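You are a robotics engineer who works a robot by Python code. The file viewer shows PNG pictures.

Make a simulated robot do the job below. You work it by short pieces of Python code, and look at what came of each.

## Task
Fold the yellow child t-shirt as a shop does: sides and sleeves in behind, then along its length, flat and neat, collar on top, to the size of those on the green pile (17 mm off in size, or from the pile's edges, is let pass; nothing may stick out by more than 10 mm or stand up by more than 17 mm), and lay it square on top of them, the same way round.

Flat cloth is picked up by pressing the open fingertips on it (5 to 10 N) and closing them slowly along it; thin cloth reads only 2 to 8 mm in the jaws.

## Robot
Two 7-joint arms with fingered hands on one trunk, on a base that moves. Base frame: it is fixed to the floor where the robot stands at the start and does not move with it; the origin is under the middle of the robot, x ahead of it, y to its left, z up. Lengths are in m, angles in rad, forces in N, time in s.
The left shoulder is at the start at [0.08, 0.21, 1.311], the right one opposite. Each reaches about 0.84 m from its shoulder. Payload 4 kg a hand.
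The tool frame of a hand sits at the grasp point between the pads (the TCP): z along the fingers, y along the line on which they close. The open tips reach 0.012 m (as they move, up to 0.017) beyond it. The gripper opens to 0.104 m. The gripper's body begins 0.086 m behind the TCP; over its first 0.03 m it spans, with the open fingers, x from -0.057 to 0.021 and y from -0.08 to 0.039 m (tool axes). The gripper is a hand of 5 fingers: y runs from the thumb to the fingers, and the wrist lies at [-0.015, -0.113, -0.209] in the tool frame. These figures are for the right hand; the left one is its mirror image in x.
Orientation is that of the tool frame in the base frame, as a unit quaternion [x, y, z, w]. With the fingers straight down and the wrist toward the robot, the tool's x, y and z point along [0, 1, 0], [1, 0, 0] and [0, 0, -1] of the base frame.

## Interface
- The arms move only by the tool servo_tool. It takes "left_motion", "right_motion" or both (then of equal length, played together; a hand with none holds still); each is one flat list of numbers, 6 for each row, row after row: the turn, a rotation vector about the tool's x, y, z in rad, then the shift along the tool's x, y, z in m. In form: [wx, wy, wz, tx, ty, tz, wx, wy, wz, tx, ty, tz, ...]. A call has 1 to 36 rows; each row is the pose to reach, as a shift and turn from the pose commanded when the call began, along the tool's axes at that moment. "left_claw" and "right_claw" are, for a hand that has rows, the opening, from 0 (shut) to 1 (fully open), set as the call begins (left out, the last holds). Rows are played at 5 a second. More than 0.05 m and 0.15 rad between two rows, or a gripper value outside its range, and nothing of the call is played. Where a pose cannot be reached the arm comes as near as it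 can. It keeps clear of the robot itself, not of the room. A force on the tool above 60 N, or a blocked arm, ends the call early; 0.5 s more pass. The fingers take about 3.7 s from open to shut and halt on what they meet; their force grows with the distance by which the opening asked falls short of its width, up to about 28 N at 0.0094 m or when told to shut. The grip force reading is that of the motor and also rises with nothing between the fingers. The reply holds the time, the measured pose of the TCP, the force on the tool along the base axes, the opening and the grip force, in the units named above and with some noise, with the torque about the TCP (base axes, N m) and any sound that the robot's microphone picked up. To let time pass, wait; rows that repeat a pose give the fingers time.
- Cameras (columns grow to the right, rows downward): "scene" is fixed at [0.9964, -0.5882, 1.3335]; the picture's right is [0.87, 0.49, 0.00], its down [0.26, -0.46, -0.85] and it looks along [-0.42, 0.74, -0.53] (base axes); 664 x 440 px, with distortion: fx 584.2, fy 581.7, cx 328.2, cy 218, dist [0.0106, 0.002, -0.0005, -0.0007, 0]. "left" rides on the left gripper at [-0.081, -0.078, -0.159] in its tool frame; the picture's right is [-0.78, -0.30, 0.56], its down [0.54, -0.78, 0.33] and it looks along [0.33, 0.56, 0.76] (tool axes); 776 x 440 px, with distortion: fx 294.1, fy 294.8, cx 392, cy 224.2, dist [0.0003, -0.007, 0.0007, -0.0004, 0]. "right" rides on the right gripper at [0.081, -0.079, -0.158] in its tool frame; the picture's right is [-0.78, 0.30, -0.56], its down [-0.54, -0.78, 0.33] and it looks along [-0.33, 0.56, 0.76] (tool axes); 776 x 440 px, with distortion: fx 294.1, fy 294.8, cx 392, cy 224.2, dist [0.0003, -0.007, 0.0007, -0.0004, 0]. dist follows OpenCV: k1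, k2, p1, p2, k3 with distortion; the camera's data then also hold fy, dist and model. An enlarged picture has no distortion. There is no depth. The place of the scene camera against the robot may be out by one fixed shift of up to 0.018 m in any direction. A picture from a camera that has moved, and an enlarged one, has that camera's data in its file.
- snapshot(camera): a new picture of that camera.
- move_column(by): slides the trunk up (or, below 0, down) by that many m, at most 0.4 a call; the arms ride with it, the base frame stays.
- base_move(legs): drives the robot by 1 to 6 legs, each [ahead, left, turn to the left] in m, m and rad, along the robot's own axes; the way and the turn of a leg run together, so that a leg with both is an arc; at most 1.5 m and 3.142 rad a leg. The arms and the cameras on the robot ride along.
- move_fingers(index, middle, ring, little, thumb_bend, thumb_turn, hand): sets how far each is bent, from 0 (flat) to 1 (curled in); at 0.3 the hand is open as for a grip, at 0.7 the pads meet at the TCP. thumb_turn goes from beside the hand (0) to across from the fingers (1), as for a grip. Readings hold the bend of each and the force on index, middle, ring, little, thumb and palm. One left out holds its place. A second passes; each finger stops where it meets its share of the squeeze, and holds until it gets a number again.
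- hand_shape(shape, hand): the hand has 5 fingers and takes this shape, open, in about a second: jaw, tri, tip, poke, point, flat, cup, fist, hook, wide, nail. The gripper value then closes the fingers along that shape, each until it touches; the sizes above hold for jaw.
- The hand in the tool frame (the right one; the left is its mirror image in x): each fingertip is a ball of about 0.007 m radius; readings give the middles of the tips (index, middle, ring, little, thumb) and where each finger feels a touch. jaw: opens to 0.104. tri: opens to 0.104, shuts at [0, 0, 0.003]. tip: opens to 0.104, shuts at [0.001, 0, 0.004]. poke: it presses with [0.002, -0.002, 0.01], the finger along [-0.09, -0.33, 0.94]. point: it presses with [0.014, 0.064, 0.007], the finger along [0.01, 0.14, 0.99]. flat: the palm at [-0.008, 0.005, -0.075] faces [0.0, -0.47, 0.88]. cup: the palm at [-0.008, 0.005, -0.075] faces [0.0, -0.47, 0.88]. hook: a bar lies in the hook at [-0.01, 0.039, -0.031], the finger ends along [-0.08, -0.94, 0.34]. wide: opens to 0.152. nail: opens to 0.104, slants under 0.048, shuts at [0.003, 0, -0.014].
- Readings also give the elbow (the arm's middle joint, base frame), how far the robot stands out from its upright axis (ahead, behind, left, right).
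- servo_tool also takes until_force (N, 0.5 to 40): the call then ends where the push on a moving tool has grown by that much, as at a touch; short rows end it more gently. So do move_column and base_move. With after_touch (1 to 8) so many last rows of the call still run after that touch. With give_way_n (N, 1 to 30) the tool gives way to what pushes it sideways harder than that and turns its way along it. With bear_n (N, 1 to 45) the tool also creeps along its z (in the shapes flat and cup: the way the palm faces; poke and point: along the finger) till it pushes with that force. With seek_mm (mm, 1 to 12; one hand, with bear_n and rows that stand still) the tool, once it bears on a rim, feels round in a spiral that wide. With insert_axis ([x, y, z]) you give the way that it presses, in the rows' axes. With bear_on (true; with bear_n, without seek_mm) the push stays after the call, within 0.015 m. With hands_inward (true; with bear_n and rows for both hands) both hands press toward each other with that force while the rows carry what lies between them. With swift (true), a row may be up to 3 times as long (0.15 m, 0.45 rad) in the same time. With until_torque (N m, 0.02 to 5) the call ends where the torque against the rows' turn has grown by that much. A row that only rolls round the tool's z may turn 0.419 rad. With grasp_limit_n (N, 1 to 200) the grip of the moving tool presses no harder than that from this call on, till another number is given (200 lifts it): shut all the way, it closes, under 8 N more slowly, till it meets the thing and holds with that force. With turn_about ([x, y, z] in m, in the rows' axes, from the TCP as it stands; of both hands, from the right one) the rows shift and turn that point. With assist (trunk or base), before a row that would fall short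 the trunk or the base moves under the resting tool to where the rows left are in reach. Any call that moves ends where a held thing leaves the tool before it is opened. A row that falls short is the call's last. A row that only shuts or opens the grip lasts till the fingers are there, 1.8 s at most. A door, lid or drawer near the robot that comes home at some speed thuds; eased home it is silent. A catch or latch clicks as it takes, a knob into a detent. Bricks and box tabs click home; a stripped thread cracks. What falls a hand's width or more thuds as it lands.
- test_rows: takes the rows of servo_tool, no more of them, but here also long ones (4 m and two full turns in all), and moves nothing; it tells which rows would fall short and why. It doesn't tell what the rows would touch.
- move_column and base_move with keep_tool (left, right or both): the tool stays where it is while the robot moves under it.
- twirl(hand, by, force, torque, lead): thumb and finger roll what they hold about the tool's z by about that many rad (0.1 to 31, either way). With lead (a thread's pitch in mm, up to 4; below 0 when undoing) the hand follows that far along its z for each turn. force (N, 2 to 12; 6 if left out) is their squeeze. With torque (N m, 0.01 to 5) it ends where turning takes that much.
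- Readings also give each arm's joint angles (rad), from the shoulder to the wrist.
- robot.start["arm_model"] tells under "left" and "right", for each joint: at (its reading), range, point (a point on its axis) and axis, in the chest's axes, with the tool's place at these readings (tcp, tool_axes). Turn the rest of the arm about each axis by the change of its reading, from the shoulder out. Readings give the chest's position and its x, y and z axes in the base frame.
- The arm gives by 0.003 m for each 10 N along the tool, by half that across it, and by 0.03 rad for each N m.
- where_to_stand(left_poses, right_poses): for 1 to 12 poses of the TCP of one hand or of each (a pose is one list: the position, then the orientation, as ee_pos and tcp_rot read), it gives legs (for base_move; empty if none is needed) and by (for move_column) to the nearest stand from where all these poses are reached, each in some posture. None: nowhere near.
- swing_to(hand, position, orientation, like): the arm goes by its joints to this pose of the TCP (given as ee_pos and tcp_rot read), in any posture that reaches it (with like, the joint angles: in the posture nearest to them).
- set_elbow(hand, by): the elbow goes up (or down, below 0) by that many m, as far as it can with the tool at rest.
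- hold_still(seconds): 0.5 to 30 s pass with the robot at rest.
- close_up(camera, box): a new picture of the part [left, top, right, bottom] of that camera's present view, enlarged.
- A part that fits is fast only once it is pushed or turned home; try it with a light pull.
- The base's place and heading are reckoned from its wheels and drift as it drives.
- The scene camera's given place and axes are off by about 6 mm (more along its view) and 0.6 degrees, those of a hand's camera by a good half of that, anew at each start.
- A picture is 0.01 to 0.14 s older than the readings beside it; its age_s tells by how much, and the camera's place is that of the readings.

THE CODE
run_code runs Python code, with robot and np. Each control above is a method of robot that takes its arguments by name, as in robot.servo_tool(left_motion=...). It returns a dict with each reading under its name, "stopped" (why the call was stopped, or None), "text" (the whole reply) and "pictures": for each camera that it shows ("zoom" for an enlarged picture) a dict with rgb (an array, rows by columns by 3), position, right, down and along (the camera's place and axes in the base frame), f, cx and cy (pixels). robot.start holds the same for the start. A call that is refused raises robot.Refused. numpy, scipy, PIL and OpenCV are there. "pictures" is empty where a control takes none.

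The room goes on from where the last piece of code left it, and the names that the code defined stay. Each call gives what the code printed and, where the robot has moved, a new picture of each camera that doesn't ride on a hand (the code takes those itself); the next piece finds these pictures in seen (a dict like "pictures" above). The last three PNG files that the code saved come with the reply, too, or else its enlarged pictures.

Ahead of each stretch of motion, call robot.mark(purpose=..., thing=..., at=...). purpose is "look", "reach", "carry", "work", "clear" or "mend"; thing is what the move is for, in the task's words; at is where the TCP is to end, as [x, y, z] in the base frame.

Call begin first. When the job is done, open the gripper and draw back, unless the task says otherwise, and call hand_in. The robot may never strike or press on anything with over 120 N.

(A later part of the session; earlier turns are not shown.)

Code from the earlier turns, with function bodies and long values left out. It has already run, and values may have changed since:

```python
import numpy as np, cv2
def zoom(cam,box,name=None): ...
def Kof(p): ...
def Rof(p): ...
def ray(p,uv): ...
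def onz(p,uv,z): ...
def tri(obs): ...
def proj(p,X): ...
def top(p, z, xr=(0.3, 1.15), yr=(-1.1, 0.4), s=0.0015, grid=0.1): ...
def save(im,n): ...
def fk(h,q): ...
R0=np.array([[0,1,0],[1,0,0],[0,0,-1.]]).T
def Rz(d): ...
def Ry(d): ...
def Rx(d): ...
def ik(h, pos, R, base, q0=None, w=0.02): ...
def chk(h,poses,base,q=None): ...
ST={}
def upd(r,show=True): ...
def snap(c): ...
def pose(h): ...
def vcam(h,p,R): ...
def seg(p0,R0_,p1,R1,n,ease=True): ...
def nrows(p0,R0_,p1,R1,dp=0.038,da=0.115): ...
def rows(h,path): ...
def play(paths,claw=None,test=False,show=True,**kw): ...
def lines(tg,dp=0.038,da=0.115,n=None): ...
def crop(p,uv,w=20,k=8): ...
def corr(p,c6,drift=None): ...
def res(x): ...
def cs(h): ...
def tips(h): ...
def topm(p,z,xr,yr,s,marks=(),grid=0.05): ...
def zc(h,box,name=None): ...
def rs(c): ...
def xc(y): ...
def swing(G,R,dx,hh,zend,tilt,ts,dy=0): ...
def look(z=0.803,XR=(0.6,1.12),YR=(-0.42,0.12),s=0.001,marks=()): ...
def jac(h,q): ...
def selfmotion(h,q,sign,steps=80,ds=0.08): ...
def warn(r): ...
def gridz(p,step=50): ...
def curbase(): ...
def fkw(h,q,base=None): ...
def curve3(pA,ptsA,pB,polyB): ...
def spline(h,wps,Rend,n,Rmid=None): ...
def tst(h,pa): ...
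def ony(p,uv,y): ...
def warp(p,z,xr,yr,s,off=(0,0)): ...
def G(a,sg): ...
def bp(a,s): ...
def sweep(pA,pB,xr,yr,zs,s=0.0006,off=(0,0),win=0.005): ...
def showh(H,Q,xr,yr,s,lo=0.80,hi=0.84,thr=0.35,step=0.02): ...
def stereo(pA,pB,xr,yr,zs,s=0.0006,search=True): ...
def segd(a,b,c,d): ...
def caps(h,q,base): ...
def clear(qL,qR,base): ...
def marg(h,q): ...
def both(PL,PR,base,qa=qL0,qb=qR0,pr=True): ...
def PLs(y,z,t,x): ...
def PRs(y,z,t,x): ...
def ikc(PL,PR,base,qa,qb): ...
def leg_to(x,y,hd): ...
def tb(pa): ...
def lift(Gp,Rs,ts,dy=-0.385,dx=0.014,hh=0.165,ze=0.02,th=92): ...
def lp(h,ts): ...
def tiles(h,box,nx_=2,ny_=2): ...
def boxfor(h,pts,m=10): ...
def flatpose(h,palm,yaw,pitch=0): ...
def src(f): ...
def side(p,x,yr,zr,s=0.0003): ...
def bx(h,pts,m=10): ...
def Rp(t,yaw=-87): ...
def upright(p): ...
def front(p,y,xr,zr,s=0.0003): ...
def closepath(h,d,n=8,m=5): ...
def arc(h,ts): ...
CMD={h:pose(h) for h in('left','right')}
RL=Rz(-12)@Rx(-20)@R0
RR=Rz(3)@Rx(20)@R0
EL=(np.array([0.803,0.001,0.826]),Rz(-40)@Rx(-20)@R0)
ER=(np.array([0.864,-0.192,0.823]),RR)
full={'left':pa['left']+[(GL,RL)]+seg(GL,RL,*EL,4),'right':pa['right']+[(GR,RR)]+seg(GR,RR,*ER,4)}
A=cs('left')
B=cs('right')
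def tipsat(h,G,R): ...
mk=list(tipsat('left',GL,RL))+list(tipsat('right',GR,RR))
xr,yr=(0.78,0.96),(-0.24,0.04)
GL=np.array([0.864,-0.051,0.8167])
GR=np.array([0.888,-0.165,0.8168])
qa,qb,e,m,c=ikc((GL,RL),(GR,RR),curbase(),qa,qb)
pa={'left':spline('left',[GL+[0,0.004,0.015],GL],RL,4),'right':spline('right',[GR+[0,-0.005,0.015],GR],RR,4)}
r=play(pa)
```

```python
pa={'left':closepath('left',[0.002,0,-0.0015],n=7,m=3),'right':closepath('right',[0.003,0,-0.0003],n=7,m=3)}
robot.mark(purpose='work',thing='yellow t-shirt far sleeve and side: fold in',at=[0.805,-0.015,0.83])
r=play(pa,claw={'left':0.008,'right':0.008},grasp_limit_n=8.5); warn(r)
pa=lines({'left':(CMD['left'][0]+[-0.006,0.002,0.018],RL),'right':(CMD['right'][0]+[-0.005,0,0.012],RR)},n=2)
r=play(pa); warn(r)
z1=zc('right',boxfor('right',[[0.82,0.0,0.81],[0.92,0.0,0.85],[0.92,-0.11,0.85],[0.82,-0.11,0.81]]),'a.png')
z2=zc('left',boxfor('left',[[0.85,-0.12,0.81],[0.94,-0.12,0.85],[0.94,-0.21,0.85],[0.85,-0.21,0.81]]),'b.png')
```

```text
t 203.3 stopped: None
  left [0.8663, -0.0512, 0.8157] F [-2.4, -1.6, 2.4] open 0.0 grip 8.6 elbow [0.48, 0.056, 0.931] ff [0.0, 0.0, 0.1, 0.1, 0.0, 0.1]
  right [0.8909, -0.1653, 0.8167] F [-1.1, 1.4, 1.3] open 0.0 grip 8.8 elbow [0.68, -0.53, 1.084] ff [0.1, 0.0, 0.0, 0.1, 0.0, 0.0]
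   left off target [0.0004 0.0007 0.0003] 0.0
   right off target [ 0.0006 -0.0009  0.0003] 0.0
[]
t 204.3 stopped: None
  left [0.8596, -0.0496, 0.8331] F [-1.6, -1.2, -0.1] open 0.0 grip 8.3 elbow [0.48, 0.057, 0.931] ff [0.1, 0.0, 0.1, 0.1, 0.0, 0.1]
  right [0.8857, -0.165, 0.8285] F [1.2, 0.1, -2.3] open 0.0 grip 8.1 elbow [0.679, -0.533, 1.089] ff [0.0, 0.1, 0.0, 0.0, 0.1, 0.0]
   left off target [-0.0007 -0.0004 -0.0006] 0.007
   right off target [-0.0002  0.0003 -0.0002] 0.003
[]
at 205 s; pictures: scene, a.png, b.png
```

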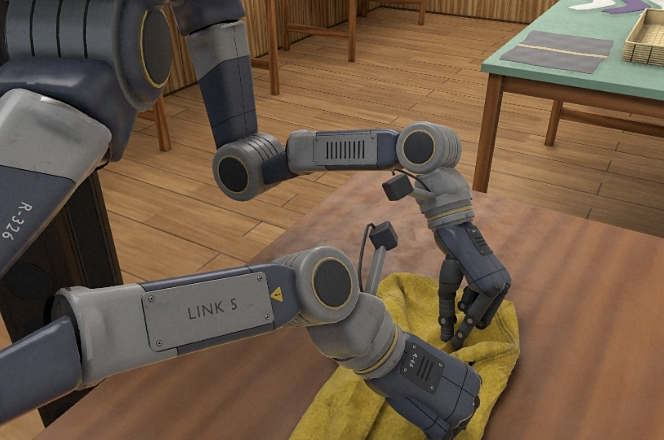

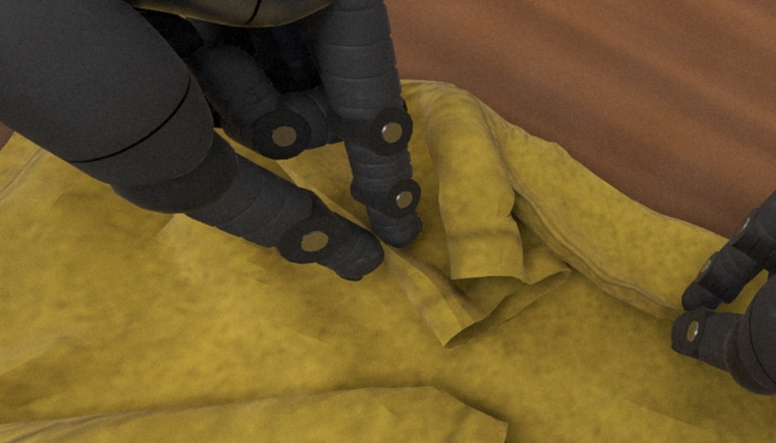

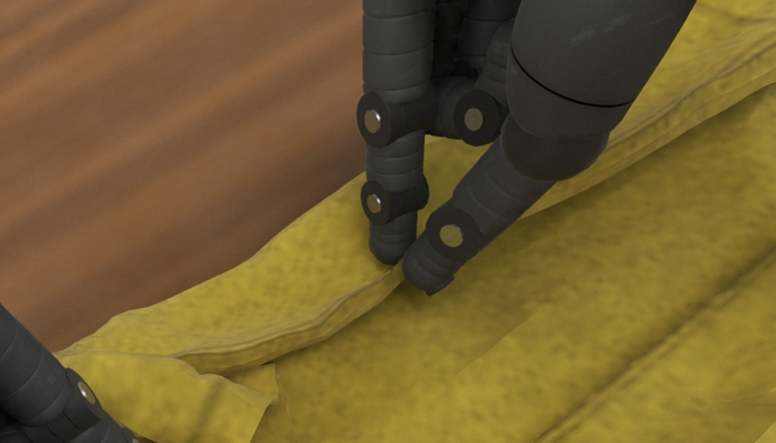

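```python
RL2=Rz(-42)@Rx(-20)@R0
pa={'left':spline('left',[[0.835,-0.036,0.846],[0.807,-0.012,0.845]],RL2,5),'right':seg(*CMD['right'],np.array([0.866,-0.165,0.827]),RR,5)}
print(tb(pa))
r=play(pa); warn(r)
A=cs('left');B=cs('right');S=cs('scene')
save(np.vstack([A['rgb'],B['rgb']]),'a.png')
xr,yr=(0.70,0.96),(-0.26,0.11)
save(np.vstack([topm(A,0.812,xr,yr,0.0005,[],0.02),topm(B,0.812,xr,yr,0.0005,[],0.02)]),'b.png')
```

```text
every row is in reach
left fingertips at the last pose, as now bent (base frame): [[0.81, -0.018, 0.841], [0.825, 0.01, 0.898], [0.835, 0.025, 0.899], [0.843, 0.035, 0.9], [0.801, -0.008, 0.842]]
right fingertips at the last pose, as now bent (base frame): [[0.87, -0.162, 0.823], [0.865, -0.193, 0.88], [0.864, -0.211, 0.88], [0.863, -0.225, 0.881], [0.857, -0.164, 0.824]]
t 206.1 stopped: None
  left [0.8069, -0.0119, 0.8456] F [-1.4, -0.9, 0.1] open 0.0 grip 8.5 elbow [0.499, 0.076, 0.936] ff [0.1, 0.0, 0.0, 0.0, 0.0, 0.0]
  right [0.8661, -0.1647, 0.8272] F [1.8, -0.7, 1.3] open 0.0 grip 8.7 elbow [0.679, -0.536, 1.096] ff [0.0, 0.0, 0.0, 0.0, 0.0, 0.0]
   left off target [-0.0001  0.0001  0.0006] 0.007
   right off target [0.0001 0.0003 0.0002] 0.002
[]
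at 206 s; pictures: scene, a.png, b.png
```

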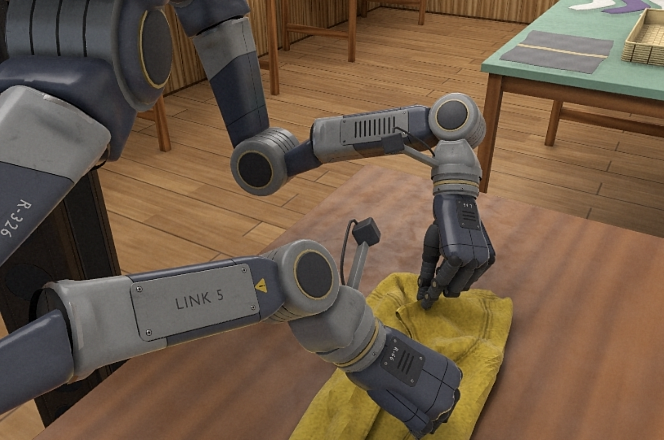

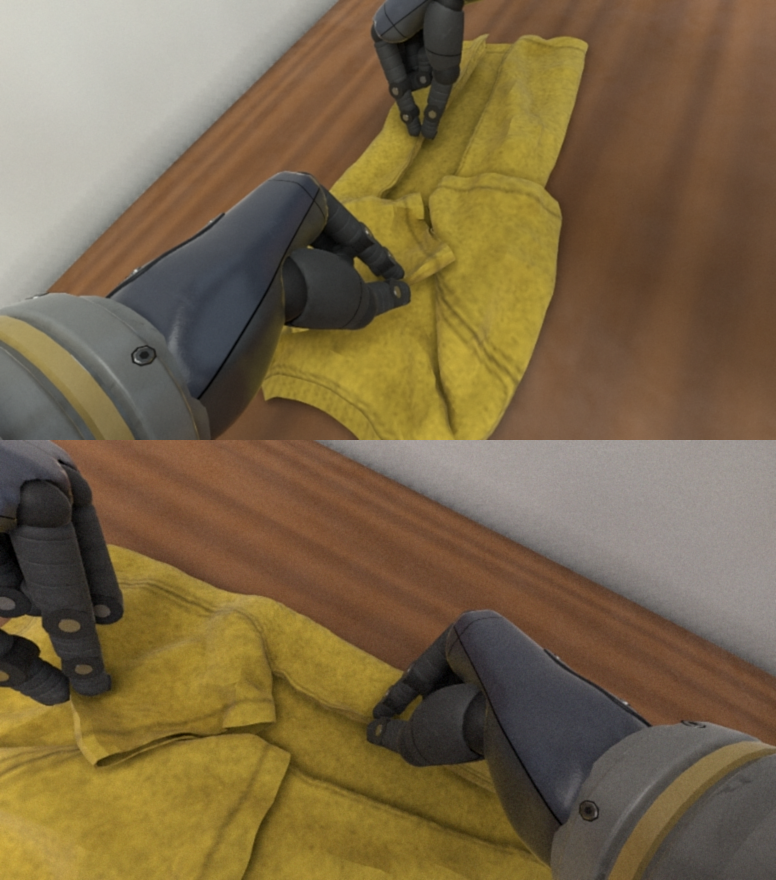

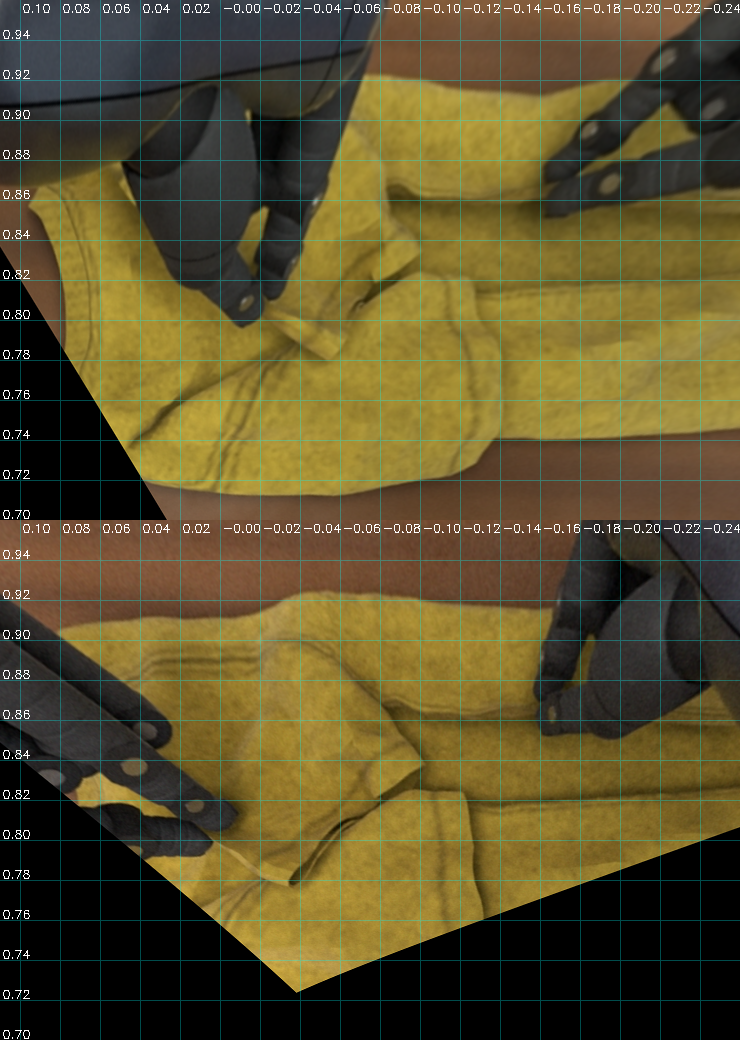

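```python
pa=lines({'left':(np.array([0.800,-0.014,0.8225]),RL2),'right':(np.array([0.866,-0.165,0.8185]),RR)},n=3)
r=play(pa); warn(r)
robot.mark(purpose='clear',thing='yellow t-shirt far sleeve and side',at=[0.76,-0.02,0.90])
pa={'left':closepath('left',[-0.002,0.002,0.003],n=4,m=4),'right':closepath('right',[-0.002,0,0.003],n=4,m=4)}
r=play(pa,claw={'left':0.2,'right':0.2}); warn(r)
pa={'left':spline('left',[[0.79,-0.008,0.862],[0.755,0.0,0.90]],Rz(-12)@Rx(-12)@R0,5),'right':spline('right',[[0.865,-0.172,0.86],[0.885,-0.215,0.925]],Rz(8)@Rx(6)@R0,5)}
print(tb(pa))
r=play(pa); warn(r)
A=cs('left');B=cs('right');S=cs('scene')
save(np.vstack([A['rgb'],B['rgb']]),'a.png')
xr,yr=(0.70,0.96),(-0.26,0.11)
save(np.vstack([topm(A,0.812,xr,yr,0.0005,[],0.02),topm(B,0.812,xr,yr,0.0005,[],0.02)]),'b.png')
```

```text
t 207.4 stopped: None
  left [0.8005, -0.0145, 0.822] F [-0.7, -1.0, 2.0] open 0.0 grip 8.1 elbow [0.488, 0.076, 0.9319] ff [0.0, 0.1, 0.1, 0.0, 0.1, 0.1]
  right [0.8662, -0.1653, 0.8184] F [0.2, -0.2, 1.5] open 0.0 grip 8.5 elbow [0.676, -0.535, 1.091] ff [0.0, 0.0, 0.0, 0.0, 0.1, 0.0]
   left off target [ 0.0005 -0.0005 -0.0005] 0.005
   right off target [ 0.0002 -0.0003 -0.0001] 0.002
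[]
t 209.0 stopped: None
  left [0.798, -0.0124, 0.8254] F [-0.1, -1.8, -0.1] open 0.0183 grip 0.0 elbow [0.486, 0.076, 0.931] ff [0.0, 0.1, 0.0, 0.1, 0.0, 0.0]
  right [0.8642, -0.1651, 0.8216] F [-0.6, -1.3, 0.0] open 0.0215 grip 0.2 elbow [0.681, -0.536, 1.099] ff [0.0, 0.0, 0.0, 0.0, 0.0, 0.0]
   left off target [-0.0005  0.0001  0.0004] 0.003
   right off target [0.     0.0002 0.0002] 0.008
[]
every row is in reach
left fingertips at the last pose, as now bent (base frame): [[0.773, -0.005, 0.896], [0.755, 0.018, 0.944], [0.756, 0.036, 0.95], [0.758, 0.049, 0.953], [0.737, 0.003, 0.897]]
right fingertips at the last pose, as now bent (base frame): [[0.902, -0.213, 0.921], [0.883, -0.229, 0.971], [0.881, -0.247, 0.978], [0.882, -0.259, 0.983], [0.865, -0.218, 0.922]]
t 210.4 stopped: None
  left [0.7549, 0.0002, 0.9004] F [-0.8, -2.4, 1.0] open 0.0183 grip 0.1 elbow [0.419, 0.075, 0.914] ff [0.0, 0.0, 0.0, 0.0, 0.0, 0.0]
  right [0.8837, -0.2154, 0.9245] F [0.6, 1.5, 0.0] open 0.0215 grip 0.0 elbow [0.717, -0.545, 1.234] ff [0.0, 0.0, 0.0, 0.0, 0.1, 0.1]
   left off target [-0.0001  0.0002  0.0004] 0.01
   right off target [-0.0013 -0.0004 -0.0005] 0.009
[]
at 210 s; pictures: scene, a.png, b.png
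```

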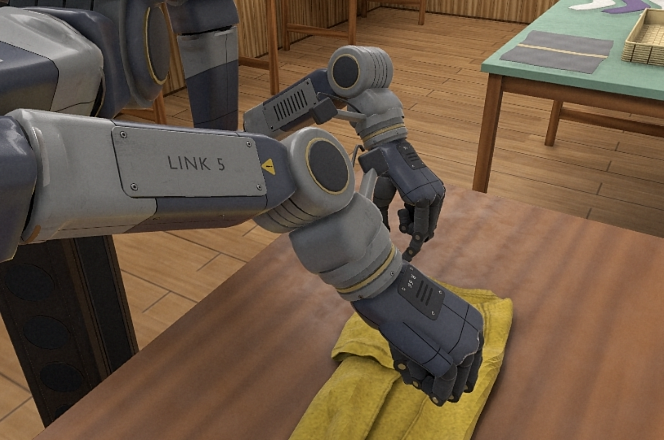

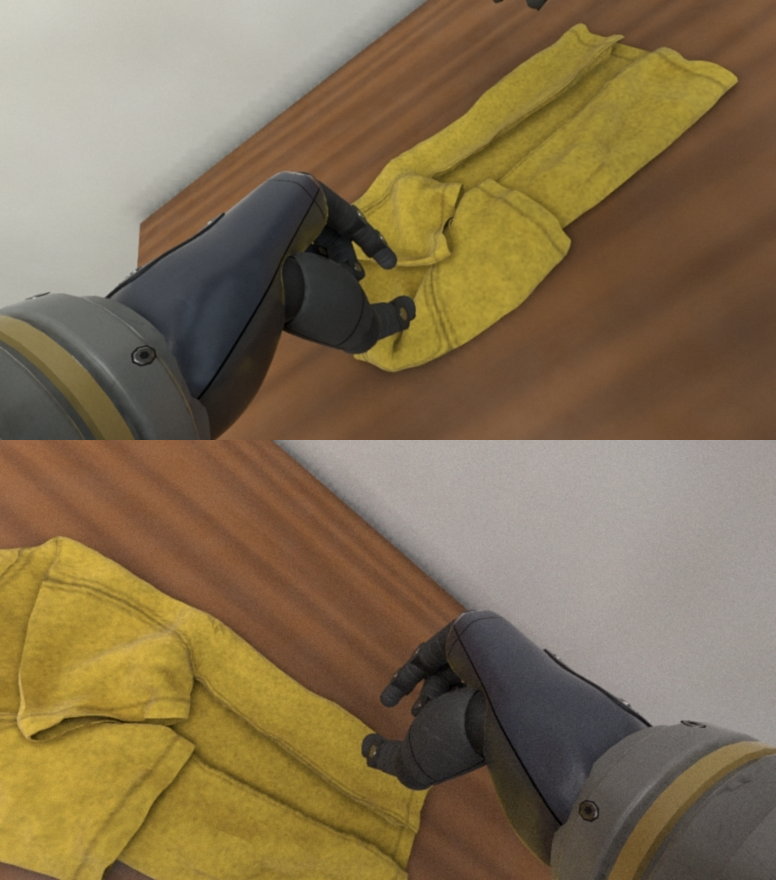

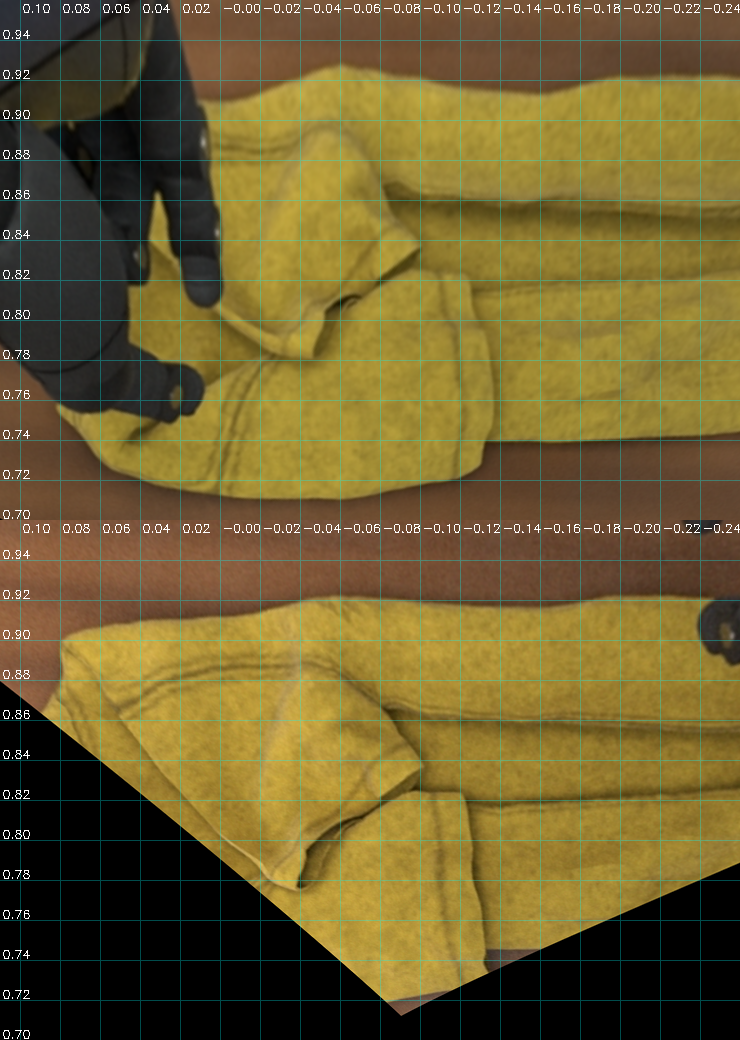

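```python
SA=zc('left',[340,100,700,400]); FA=A
RL=Rz(6)@Rx(-12)@R0; GL=np.array([0.7175,-0.088,0.8145])
pa={'left':seg(*CMD['left'],GL+[-0.003,0.006,0.05],RL,4)}
print(tb({'left':pa['left']+[(GL,RL)]}))
robot.mark(purpose='reach',thing='yellow t-shirt near sleeve',at=[float(x) for x in GL])
r=play(pa,claw={'left':0.2}); warn(r)
A=cs('left');B=cs('right')
save(np.vstack([A['rgb'],B['rgb']]),'a.png')
mk=list(tipsat('left',GL,RL)); print(np.round(mk,4))
xr,yr=(0.67,0.80),(-0.18,0.0)
save(np.hstack([topm(A,0.808,xr,yr,0.0004,mk,0.02),topm(FA,0.808,xr,yr,0.0004,mk,0.02)]),'b.png')
z=zc('left',[330,150,640,330],'c.png')
```

```text
every row is in reach
left fingertips at the last pose, as now bent (base frame): [[0.736, -0.088, 0.811], [0.712, -0.071, 0.859], [0.707, -0.053, 0.864], [0.705, -0.04, 0.867], [0.699, -0.091, 0.812]]
t 211.6 stopped: None
  left [0.7147, -0.0831, 0.8645] F [-1.5, -1.2, 2.2] open 0.0183 grip 0.0 elbow [0.37, 0.095, 0.911] ff [0.0, 0.1, 0.0, 0.0, 0.1, 0.0]
  right [0.8845, -0.2152, 0.9249] F [0.4, 1.7, 0.1] open 0.0215 grip 0.2 elbow [0.717, -0.544, 1.234] ff [0.1, 0.1, 0.0, 0.0, 0.0, 0.0]
   left off target [ 0.0002 -0.0011  0.    ] 0.007
[]
[[ 0.7352 -0.0873  0.8102]
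 [ 0.6983 -0.0901  0.8111]]
at 212 s; pictures: scene, a.png, b.png, c.png
```

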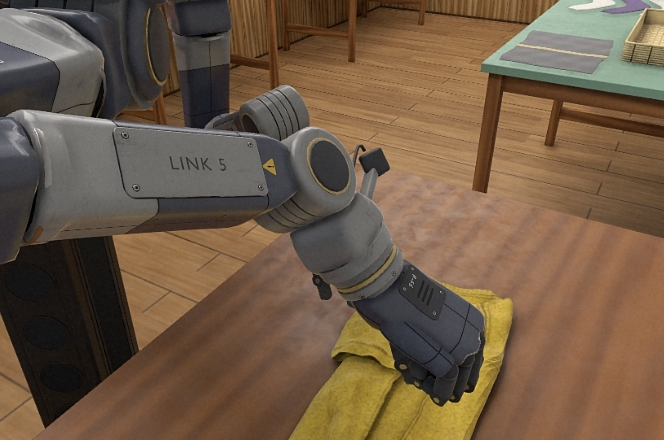

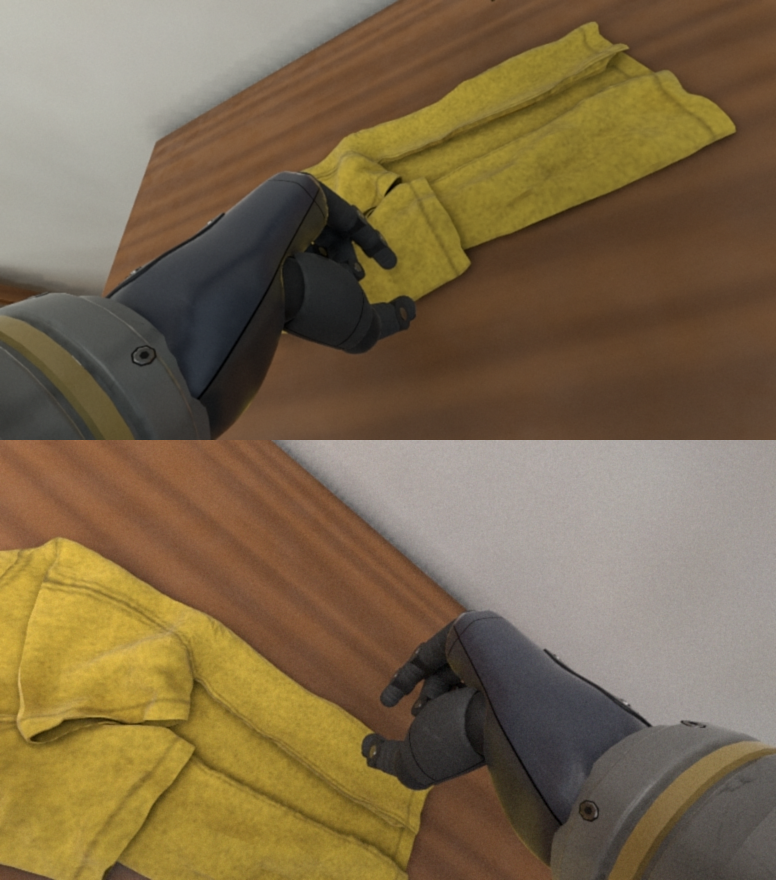

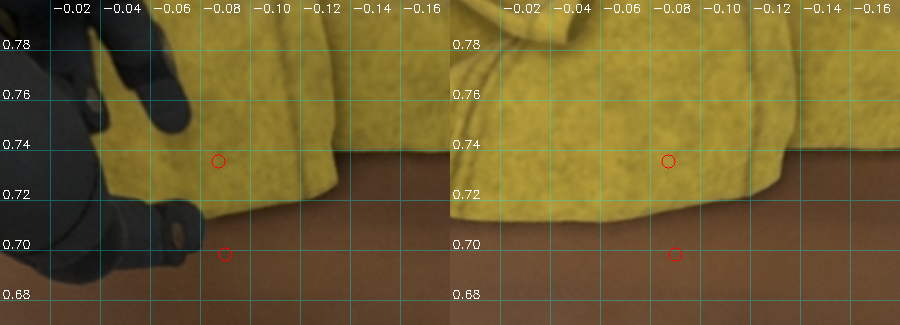

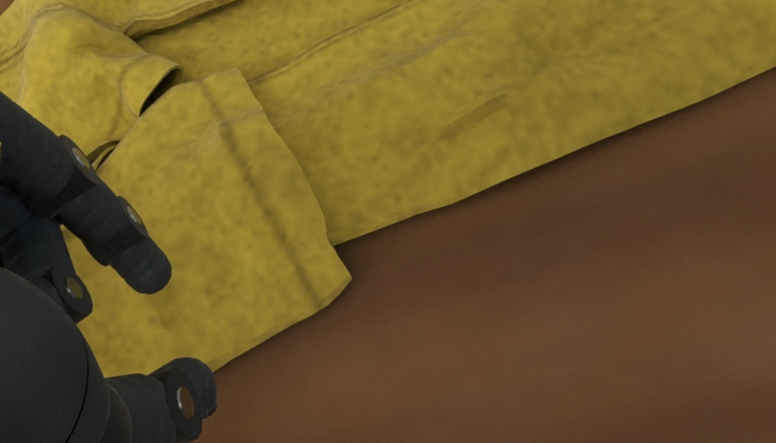

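```python
GL=np.array([0.719,-0.096,0.8150])
pa=lines({'left':(GL,RL)},n=4)
r=play(pa); warn(r)
pa={'left':closepath('left',[-0.001,0,0.0],n=7,m=3)}
r=play(pa,claw={'left':0.008},grasp_limit_n=8.5); warn(r)
robot.mark(purpose='work',thing='yellow t-shirt near sleeve: fold in',at=[0.858,0.006,0.83])
RL2=Rz(24)@Rx(-8)@R0
pa={'left':spline('left',[[0.704,-0.08,0.855],[0.712,-0.045,0.90],[0.735,-0.018,0.922]],RL2,6)}
print(tb(pa))
r=play(pa); warn(r)
A=cs('left');B=cs('right')
save(np.vstack([A['rgb'],B['rgb']]),'a.png')
```

```text
t 212.8 stopped: None
  left [0.7183, -0.0951, 0.8146] F [-1.6, -1.0, 4.3] open 0.0183 grip 0.0 elbow [0.36, 0.102, 0.912] ff [0.0, 0.1, 0.0, 0.0, 0.1, 0.0]
  right [0.8844, -0.215, 0.925] F [0.4, 1.8, 0.1] open 0.0215 grip 0.0 elbow [0.717, -0.544, 1.235] ff [0.1, 0.0, 0.0, 0.0, 0.0, 0.0]
   left off target [-0.0007  0.0009 -0.0004] 0.005
[]
t 215.1 stopped: None
  left [0.7173, -0.0951, 0.8149] F [-1.0, 0.0, 1.9] open 0.0 grip 8.2 elbow [0.359, 0.102, 0.912] ff [0.0, 0.0, 0.0, 0.0, 0.1, 0.0]
  right [0.8845, -0.215, 0.9249] F [0.5, 1.8, 0.0] open 0.0215 grip 0.1 elbow [0.717, -0.544, 1.234] ff [0.1, 0.0, 0.0, 0.1, 0.0, 0.0]
   left off target [0.     0.     0.0003] 0.003
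[]
every row is in reach
left fingertips at the last pose, as now bent (base frame): [[0.741, -0.019, 0.918], [0.726, -0.005, 0.976], [0.717, 0.01, 0.981], [0.711, 0.022, 0.985], [0.73, -0.02, 0.919]]
t 216.8 stopped: None
  left [0.7359, -0.018, 0.9219] F [-2.3, -1.4, 0.7] open 0.0 grip 3.1 elbow [0.422, 0.068, 0.915] ff [0.0, 0.0, 0.0, 0.0, 0.0, 0.0]
  right [0.8846, -0.2151, 0.9248] F [0.5, 1.8, 0.0] open 0.0215 grip 0.0 elbow [0.717, -0.544, 1.234] ff [0.1, 0.0, 0.0, 0.1, 0.0, 0.0]
   left off target [ 0.0009  0.     -0.0001] 0.01
[]
at 218 s; pictures: scene, a.png
```

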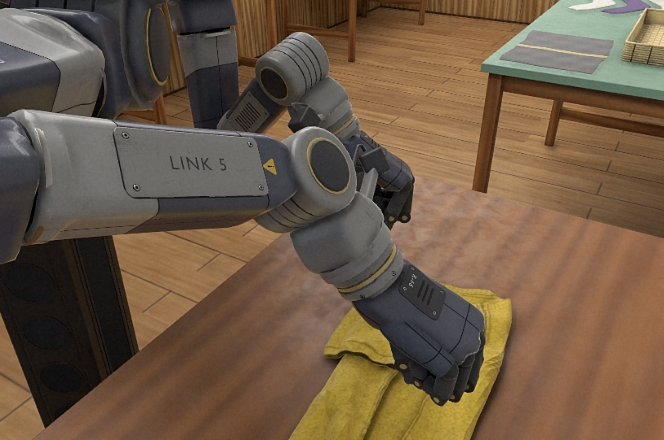

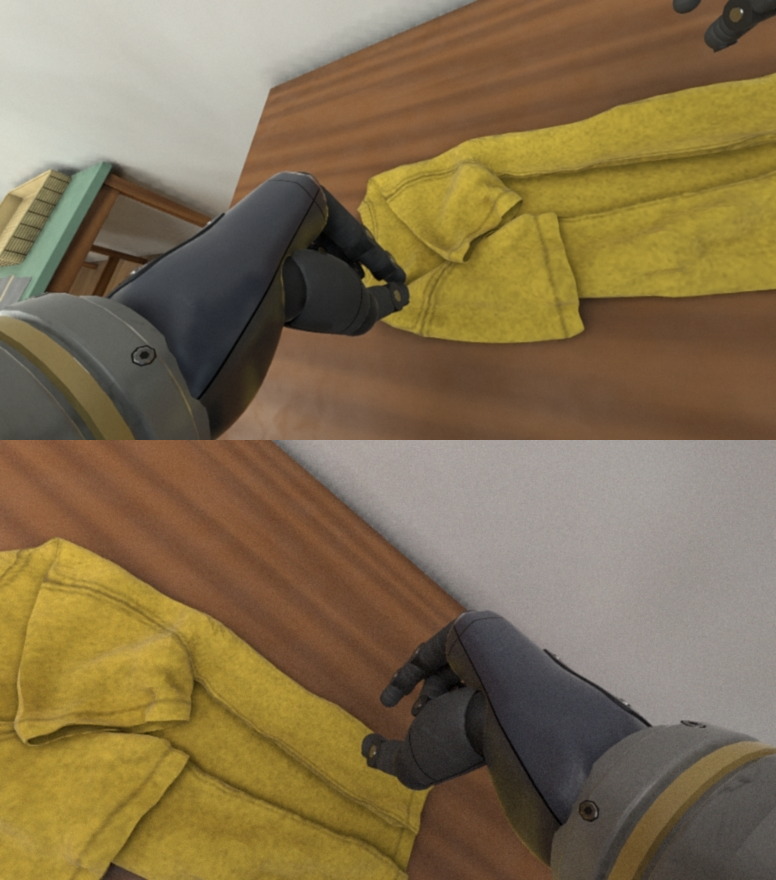

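```python
SB=zc('left',[340,100,700,400]); FB=A
xr,yr=(0.67,0.96),(-0.20,0.06)
H,Q,C=stereo(SA,SB,xr,yr,np.arange(0.796,0.86,0.001))
save(np.hstack([showh(H,Q,xr,yr,0.0006,hi=0.85),top(SB,0.806,xr,yr,0.0006,0.02)]),'b.png')
save(SB['rgb'],'a.png'); print(SB['position'])
```

```text
offset 0.0 [0.109 0.115 0.125 0.146 0.199 0.259 0.211 0.133 0.098 0.092 0.092] dv 0.3157520458256759
[ 0.6884 -0.1068  1.0888]
at 219 s; pictures: b.png, a.png
```

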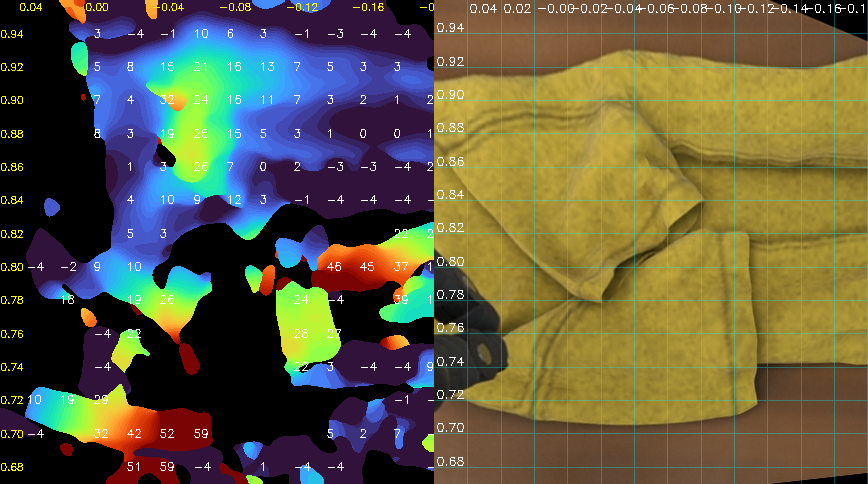

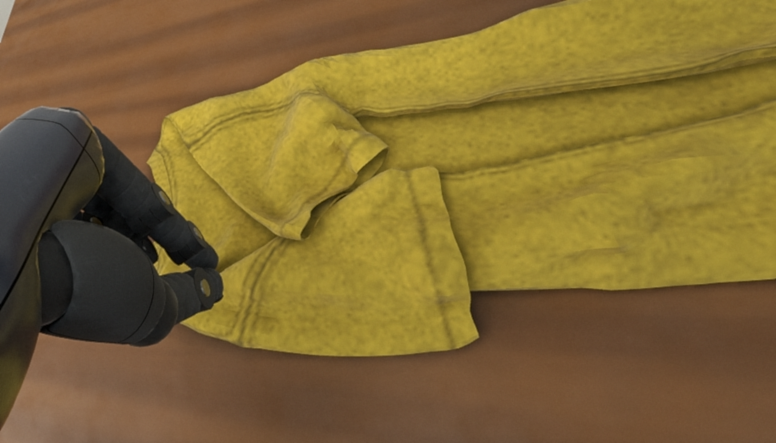

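```python
RL=Rz(4)@Ry(-3)@Rx(-12)@R0; GL=np.array([0.7105,-0.098,0.8128])
pa={'left':spline('left',[[0.714,-0.08,0.865],GL+[0,0.002,0.012],GL],RL,8)}
print(tb(pa))
robot.mark(purpose='mend',thing='yellow t-shirt near sleeve',at=[float(x) for x in GL])
r=play(pa,claw={'left':0.21}); warn(r)
print(tips('left')[[0,4]])
z=zc('left',[330,200,530,330],'a.png')
```

```text
every row is in reach
left fingertips at the last pose, as now bent (base frame): [[0.715, -0.1, 0.809], [0.703, -0.081, 0.857], [0.699, -0.063, 0.862], [0.697, -0.051, 0.865], [0.703, -0.098, 0.809]]
t 221.3 stopped: None
  left [0.7109, -0.0979, 0.8139] F [-1.7, -0.7, 7.2] open 0.0265 grip 0.1 elbow [0.345, 0.111, 0.914] ff [0.1, 0.1, 0.0, 0.0, 4.3, 0.0]
  right [0.8842, -0.215, 0.9251] F [0.6, 2.1, 0.3] open 0.0215 grip 0.0 elbow [0.717, -0.544, 1.235] ff [0.0, 0.0, 0.0, 0.0, 0.1, 0.0]
   left off target [0.0004 0.0001 0.0011] 0.005
[]
[[ 0.7305 -0.0983  0.8115]
 [ 0.6913 -0.0991  0.811 ]]
at 221 s; pictures: scene, a.png
```

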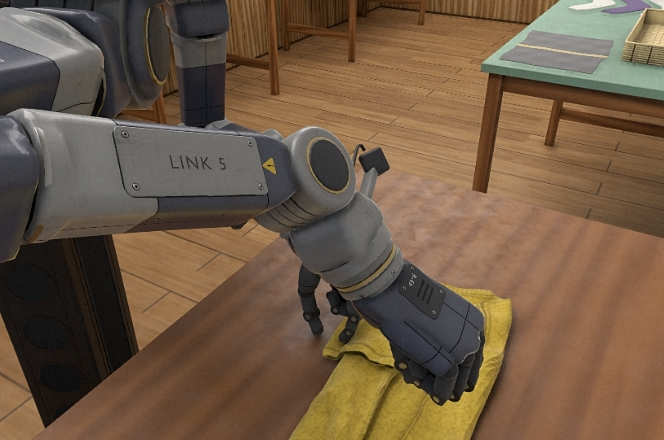

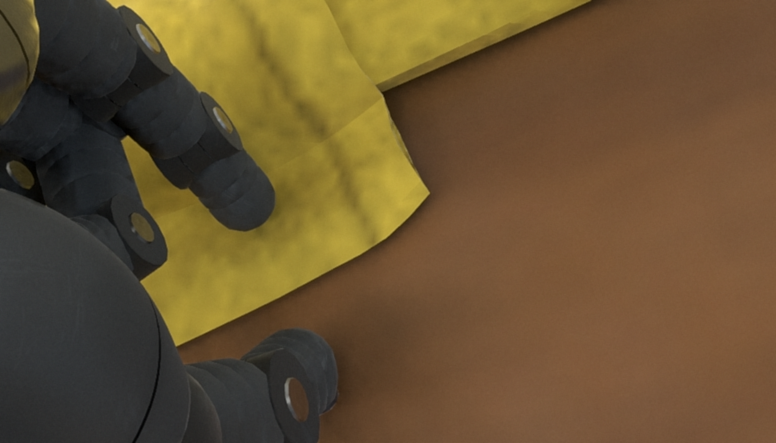

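```python
pa={'left':closepath('left',[0.007,0,0.0],n=8,m=5)}
r=play(pa,claw={'left':0.008},grasp_limit_n=8.5); warn(r)
pa=lines({'left':(np.array([0.706,-0.088,0.845]),Rz(6)@Rx(-14)@R0)},n=2)
r=play(pa); warn(r)
z=zc('left',[330,180,580,330],'a.png')
```

```text
t 223.4 stopped: None
  left [0.7179, -0.0981, 0.8126] F [-1.4, -0.8, 3.3] open 0.0 grip 8.2 elbow [0.35, 0.108, 0.913] ff [0.1, 0.0, 0.1, 0.1, 0.0, 0.0]
  right [0.8845, -0.215, 0.9249] F [0.5, 2.2, -0.1] open 0.0215 grip 0.1 elbow [0.718, -0.544, 1.234] ff [0.1, 0.0, 0.0, 0.0, 0.0, 0.0]
   left off target [ 0.     -0.0002 -0.0013] 0.003
[]
t 224.6 stopped: None
  left [0.7058, -0.0879, 0.8445] F [-0.6, -2.1, -0.6] open 0.0 grip 6.3 elbow [0.352, 0.105, 0.912] ff [0.0, 0.0, 0.1, 0.1, 0.0, 0.0]
  right [0.8845, -0.215, 0.9249] F [0.9, 1.8, 0.3] open 0.0215 grip 0.1 elbow [0.717, -0.544, 1.235] ff [0.0, 0.1, 0.0, 0.0, 0.0, 0.0]
   left off target [-0.0002  0.0001 -0.0005] 0.005
[]
at 226 s; pictures: scene, a.png
```

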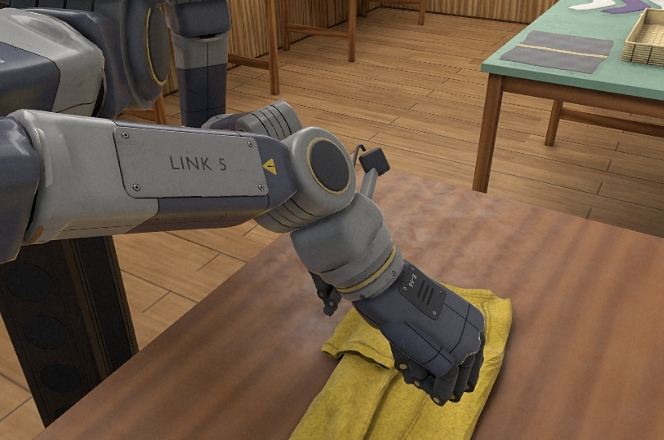

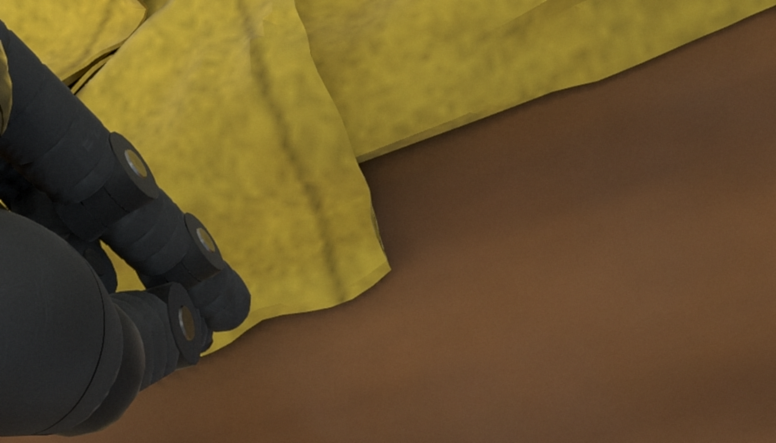

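```python
A=cs('left')
RL=Rz(4)@Ry(1.0)@Rx(-12)@R0; GL=np.array([0.722,-0.100,0.8125])
xr,yr=(0.67,0.80),(-0.18,0.0)
save(topm(z,0.806,xr,yr,0.0003,[GL+[0.019,0,0],GL-[0.019,0,0]],0.02),'a.png')
print(ST['left_fingertips'])
```

```text
[[-0.0031, -0.0033, 0.0021], [0.0093, -0.001, -0.0549], [0.025, -0.0053, -0.0656], [0.0379, -0.0059, -0.0694], [0.0087, -0.0003, 0.0021]]
at 227 s; pictures: a.png
```

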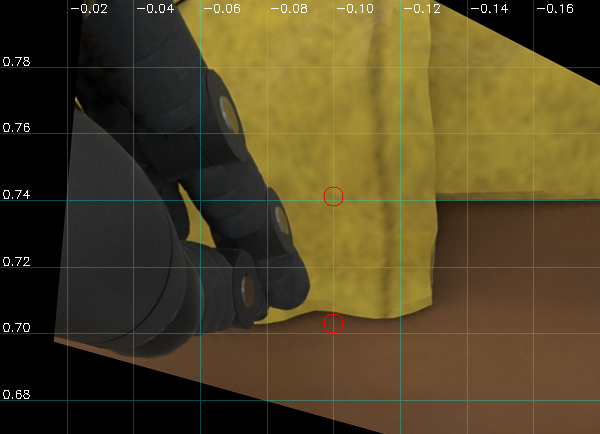

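```python
GL=np.array([0.7185,-0.101,0.8118])
pa={'left':spline('left',[GL+[-0.002,0.003,0.02],GL],RL,7)}
robot.mark(purpose='mend',thing='yellow t-shirt near sleeve',at=[float(x) for x in GL])
r=play(pa,claw={'left':0.225}); warn(r)
print(tips('left')[[0,4]],ST['left_touch'])
z=zc('left',[330,200,530,330],'a.png')
```

```text
t 228.7 stopped: None
  left [0.7194, -0.1009, 0.8138] F [-1.1, -1.1, 7.2] open 0.0246 grip 0.0 elbow [0.365, 0.099, 0.912] ff [0.0, 0.0, 0.0, 0.1, 0.0, 0.0]
  right [0.8842, -0.215, 0.9251] F [0.6, 1.5, 0.7] open 0.0215 grip 0.0 elbow [0.717, -0.544, 1.234] ff [0.0, 0.1, 0.0, 0.0, 0.0, 0.1]
   left off target [0.0009 0.0001 0.002 ] 0.008
[]
[[ 0.7382 -0.1016  0.8102]
 [ 0.6999 -0.1024  0.8116]] [None, None, None, None, [0.0058, -0.0213, 0.0108]]
at 229 s; pictures: scene, a.png
```

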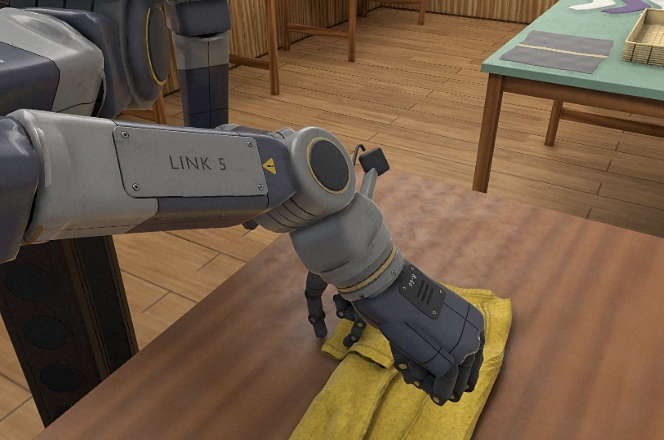

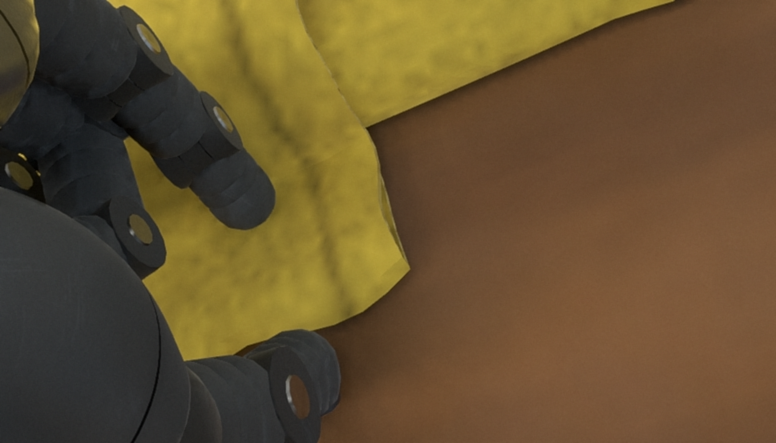

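```python
pa={'left':closepath('left',[-0.002,0,-0.0012],n=8,m=3)}
r=play(pa,claw={'left':0.012},grasp_limit_n=6.5); warn(r)
print(ST['left_fingertips'],tips('left')[[0,4]])
z=zc('left',[330,200,530,330],'a.png'); zoom('scene',[290,280,400,380],'b.png')
```

```text
t 231.8 stopped: None
  left [0.7176, -0.1005, 0.8135] F [0.0, -0.9, 4.7] open 0.0 grip 6.6 elbow [0.363, 0.1, 0.912] ff [0.0, 0.1, 0.0, 0.1, 0.0, 0.0]
  right [0.8844, -0.215, 0.925] F [0.6, 1.5, 0.7] open 0.0215 grip 0.1 elbow [0.717, -0.544, 1.234] ff [0.0, 0.0, 0.0, 0.0, 0.0, 0.0]
   left off target [0.0002 0.0004 0.0009] 0.006
[]
[[-0.0016, 0.0052, 0.0037], [0.0092, -0.0036, -0.0582], [0.025, -0.0043, -0.0657], [0.0372, -0.0064, -0.0708], [0.0009, -0.0041, 0.0022]] [[ 0.7229 -0.1025  0.8102]
 [ 0.7135 -0.1003  0.8112]]
at 232 s; pictures: scene, a.png, b.png
```

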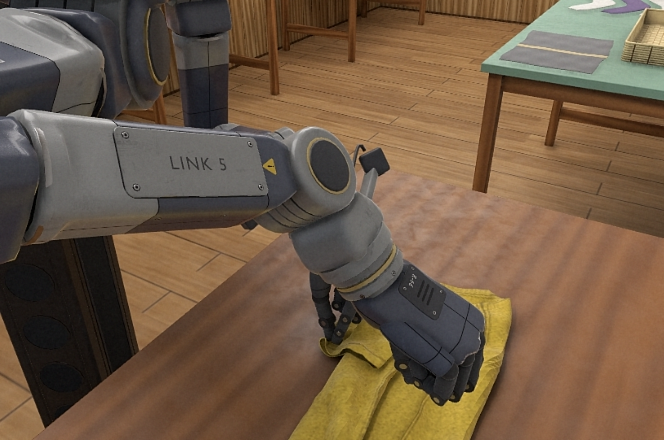

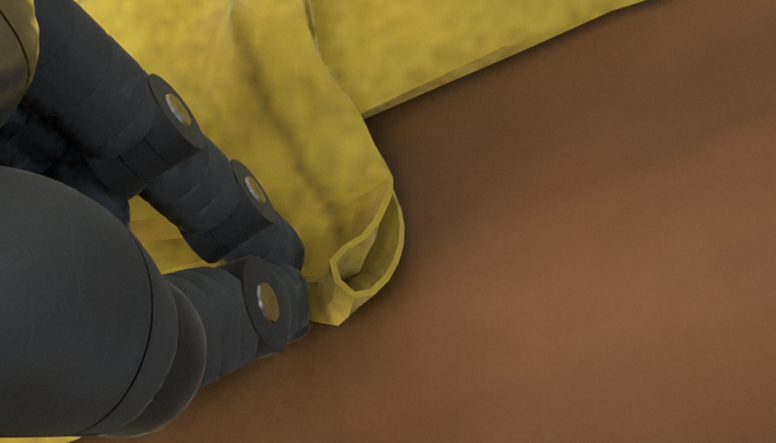

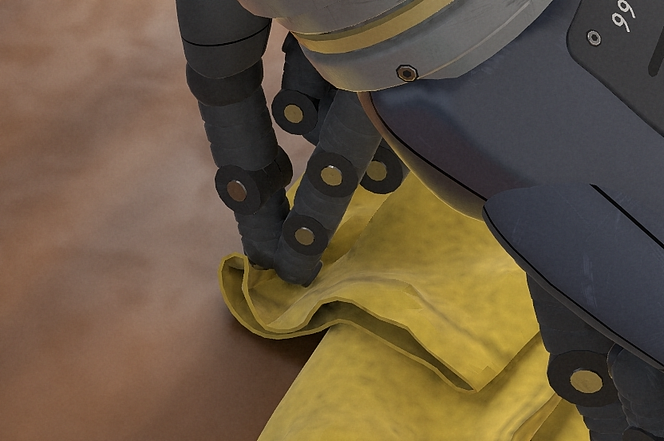

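```python
robot.mark(purpose='work',thing='yellow t-shirt near sleeve: fold in',at=[0.858,0.006,0.83])
pa={'left':spline('left',[[0.706,-0.09,0.845],[0.695,-0.065,0.875]],Rz(8)@Rx(-18)@R0,4)}
r=play(pa); warn(r)
print(ST['left_fingertips'])
A=cs('left');B=cs('right')
save(np.vstack([A['rgb'],B['rgb']]),'a.png')
```

```text
t 233.1 stopped: None
  left [0.6941, -0.0657, 0.8727] F [-1.5, -2.5, 0.6] open 0.0 grip 3.0 elbow [0.338, 0.109, 0.914] ff [0.1, 0.0, 0.1, 0.0, 0.1, 0.1]
  right [0.8846, -0.2151, 0.9249] F [0.5, 1.6, 0.6] open 0.0215 grip 0.0 elbow [0.717, -0.544, 1.235] ff [0.0, 0.1, 0.1, 0.1, 0.0, 0.1]
   left off target [-0.0009 -0.0007 -0.0023] 0.006
[]
[[-0.0021, 0.0039, 0.0041], [0.0096, -0.003, -0.0552], [0.0252, -0.0055, -0.0628], [0.0363, -0.0063, -0.0686], [0.001, -0.0061, 0.0027]]
at 235 s; pictures: scene, a.png
```

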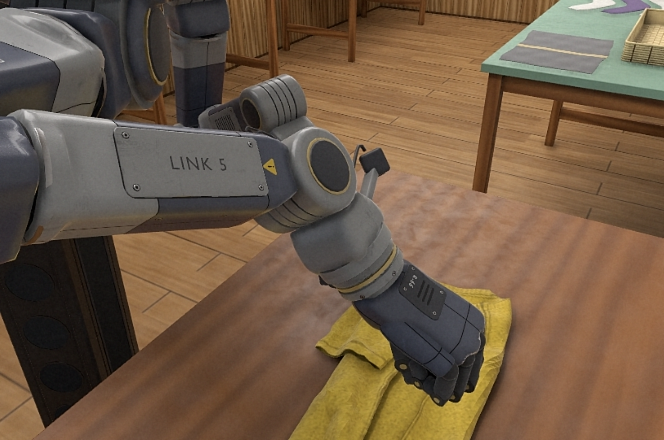

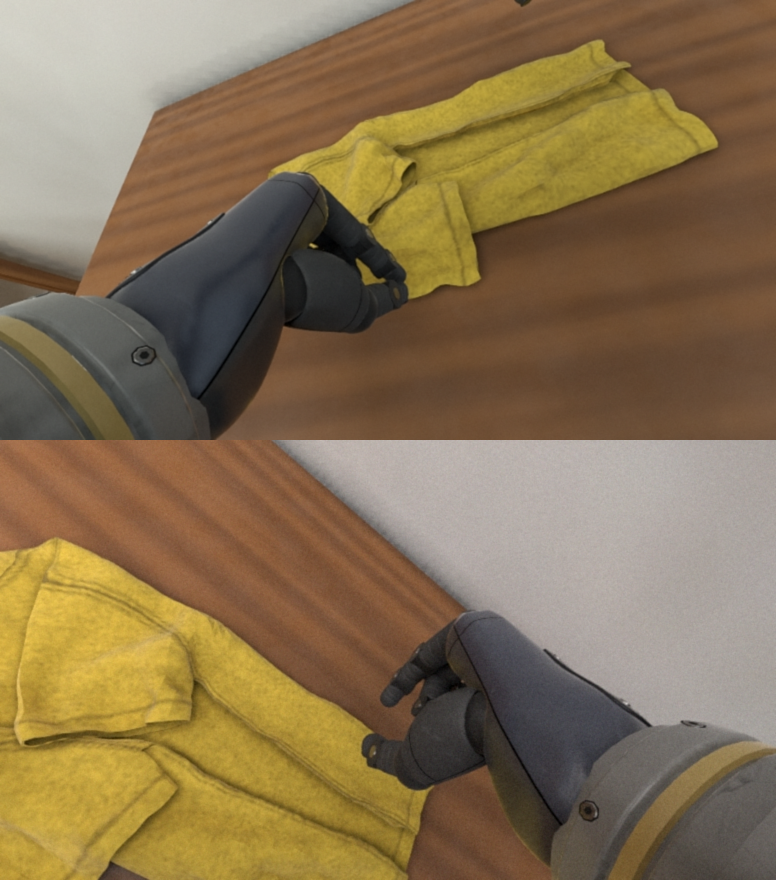

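```python
z=zc('left',[340,150,560,320],'a.png'); zoom('scene',[295,290,425,390],'b.png')
xr,yr=(0.66,0.96),(-0.20,0.11)
S=cs('scene')
save(np.hstack([topm(A,0.807,xr,yr,0.0006,[],0.02),topm(B,0.812,xr,yr,0.0006,[],0.02),topm(S,0.807,xr,yr,0.0006,[],0.02)]),'c.png')
```

```text
at 238 s; pictures: a.png, b.png, c.png
```

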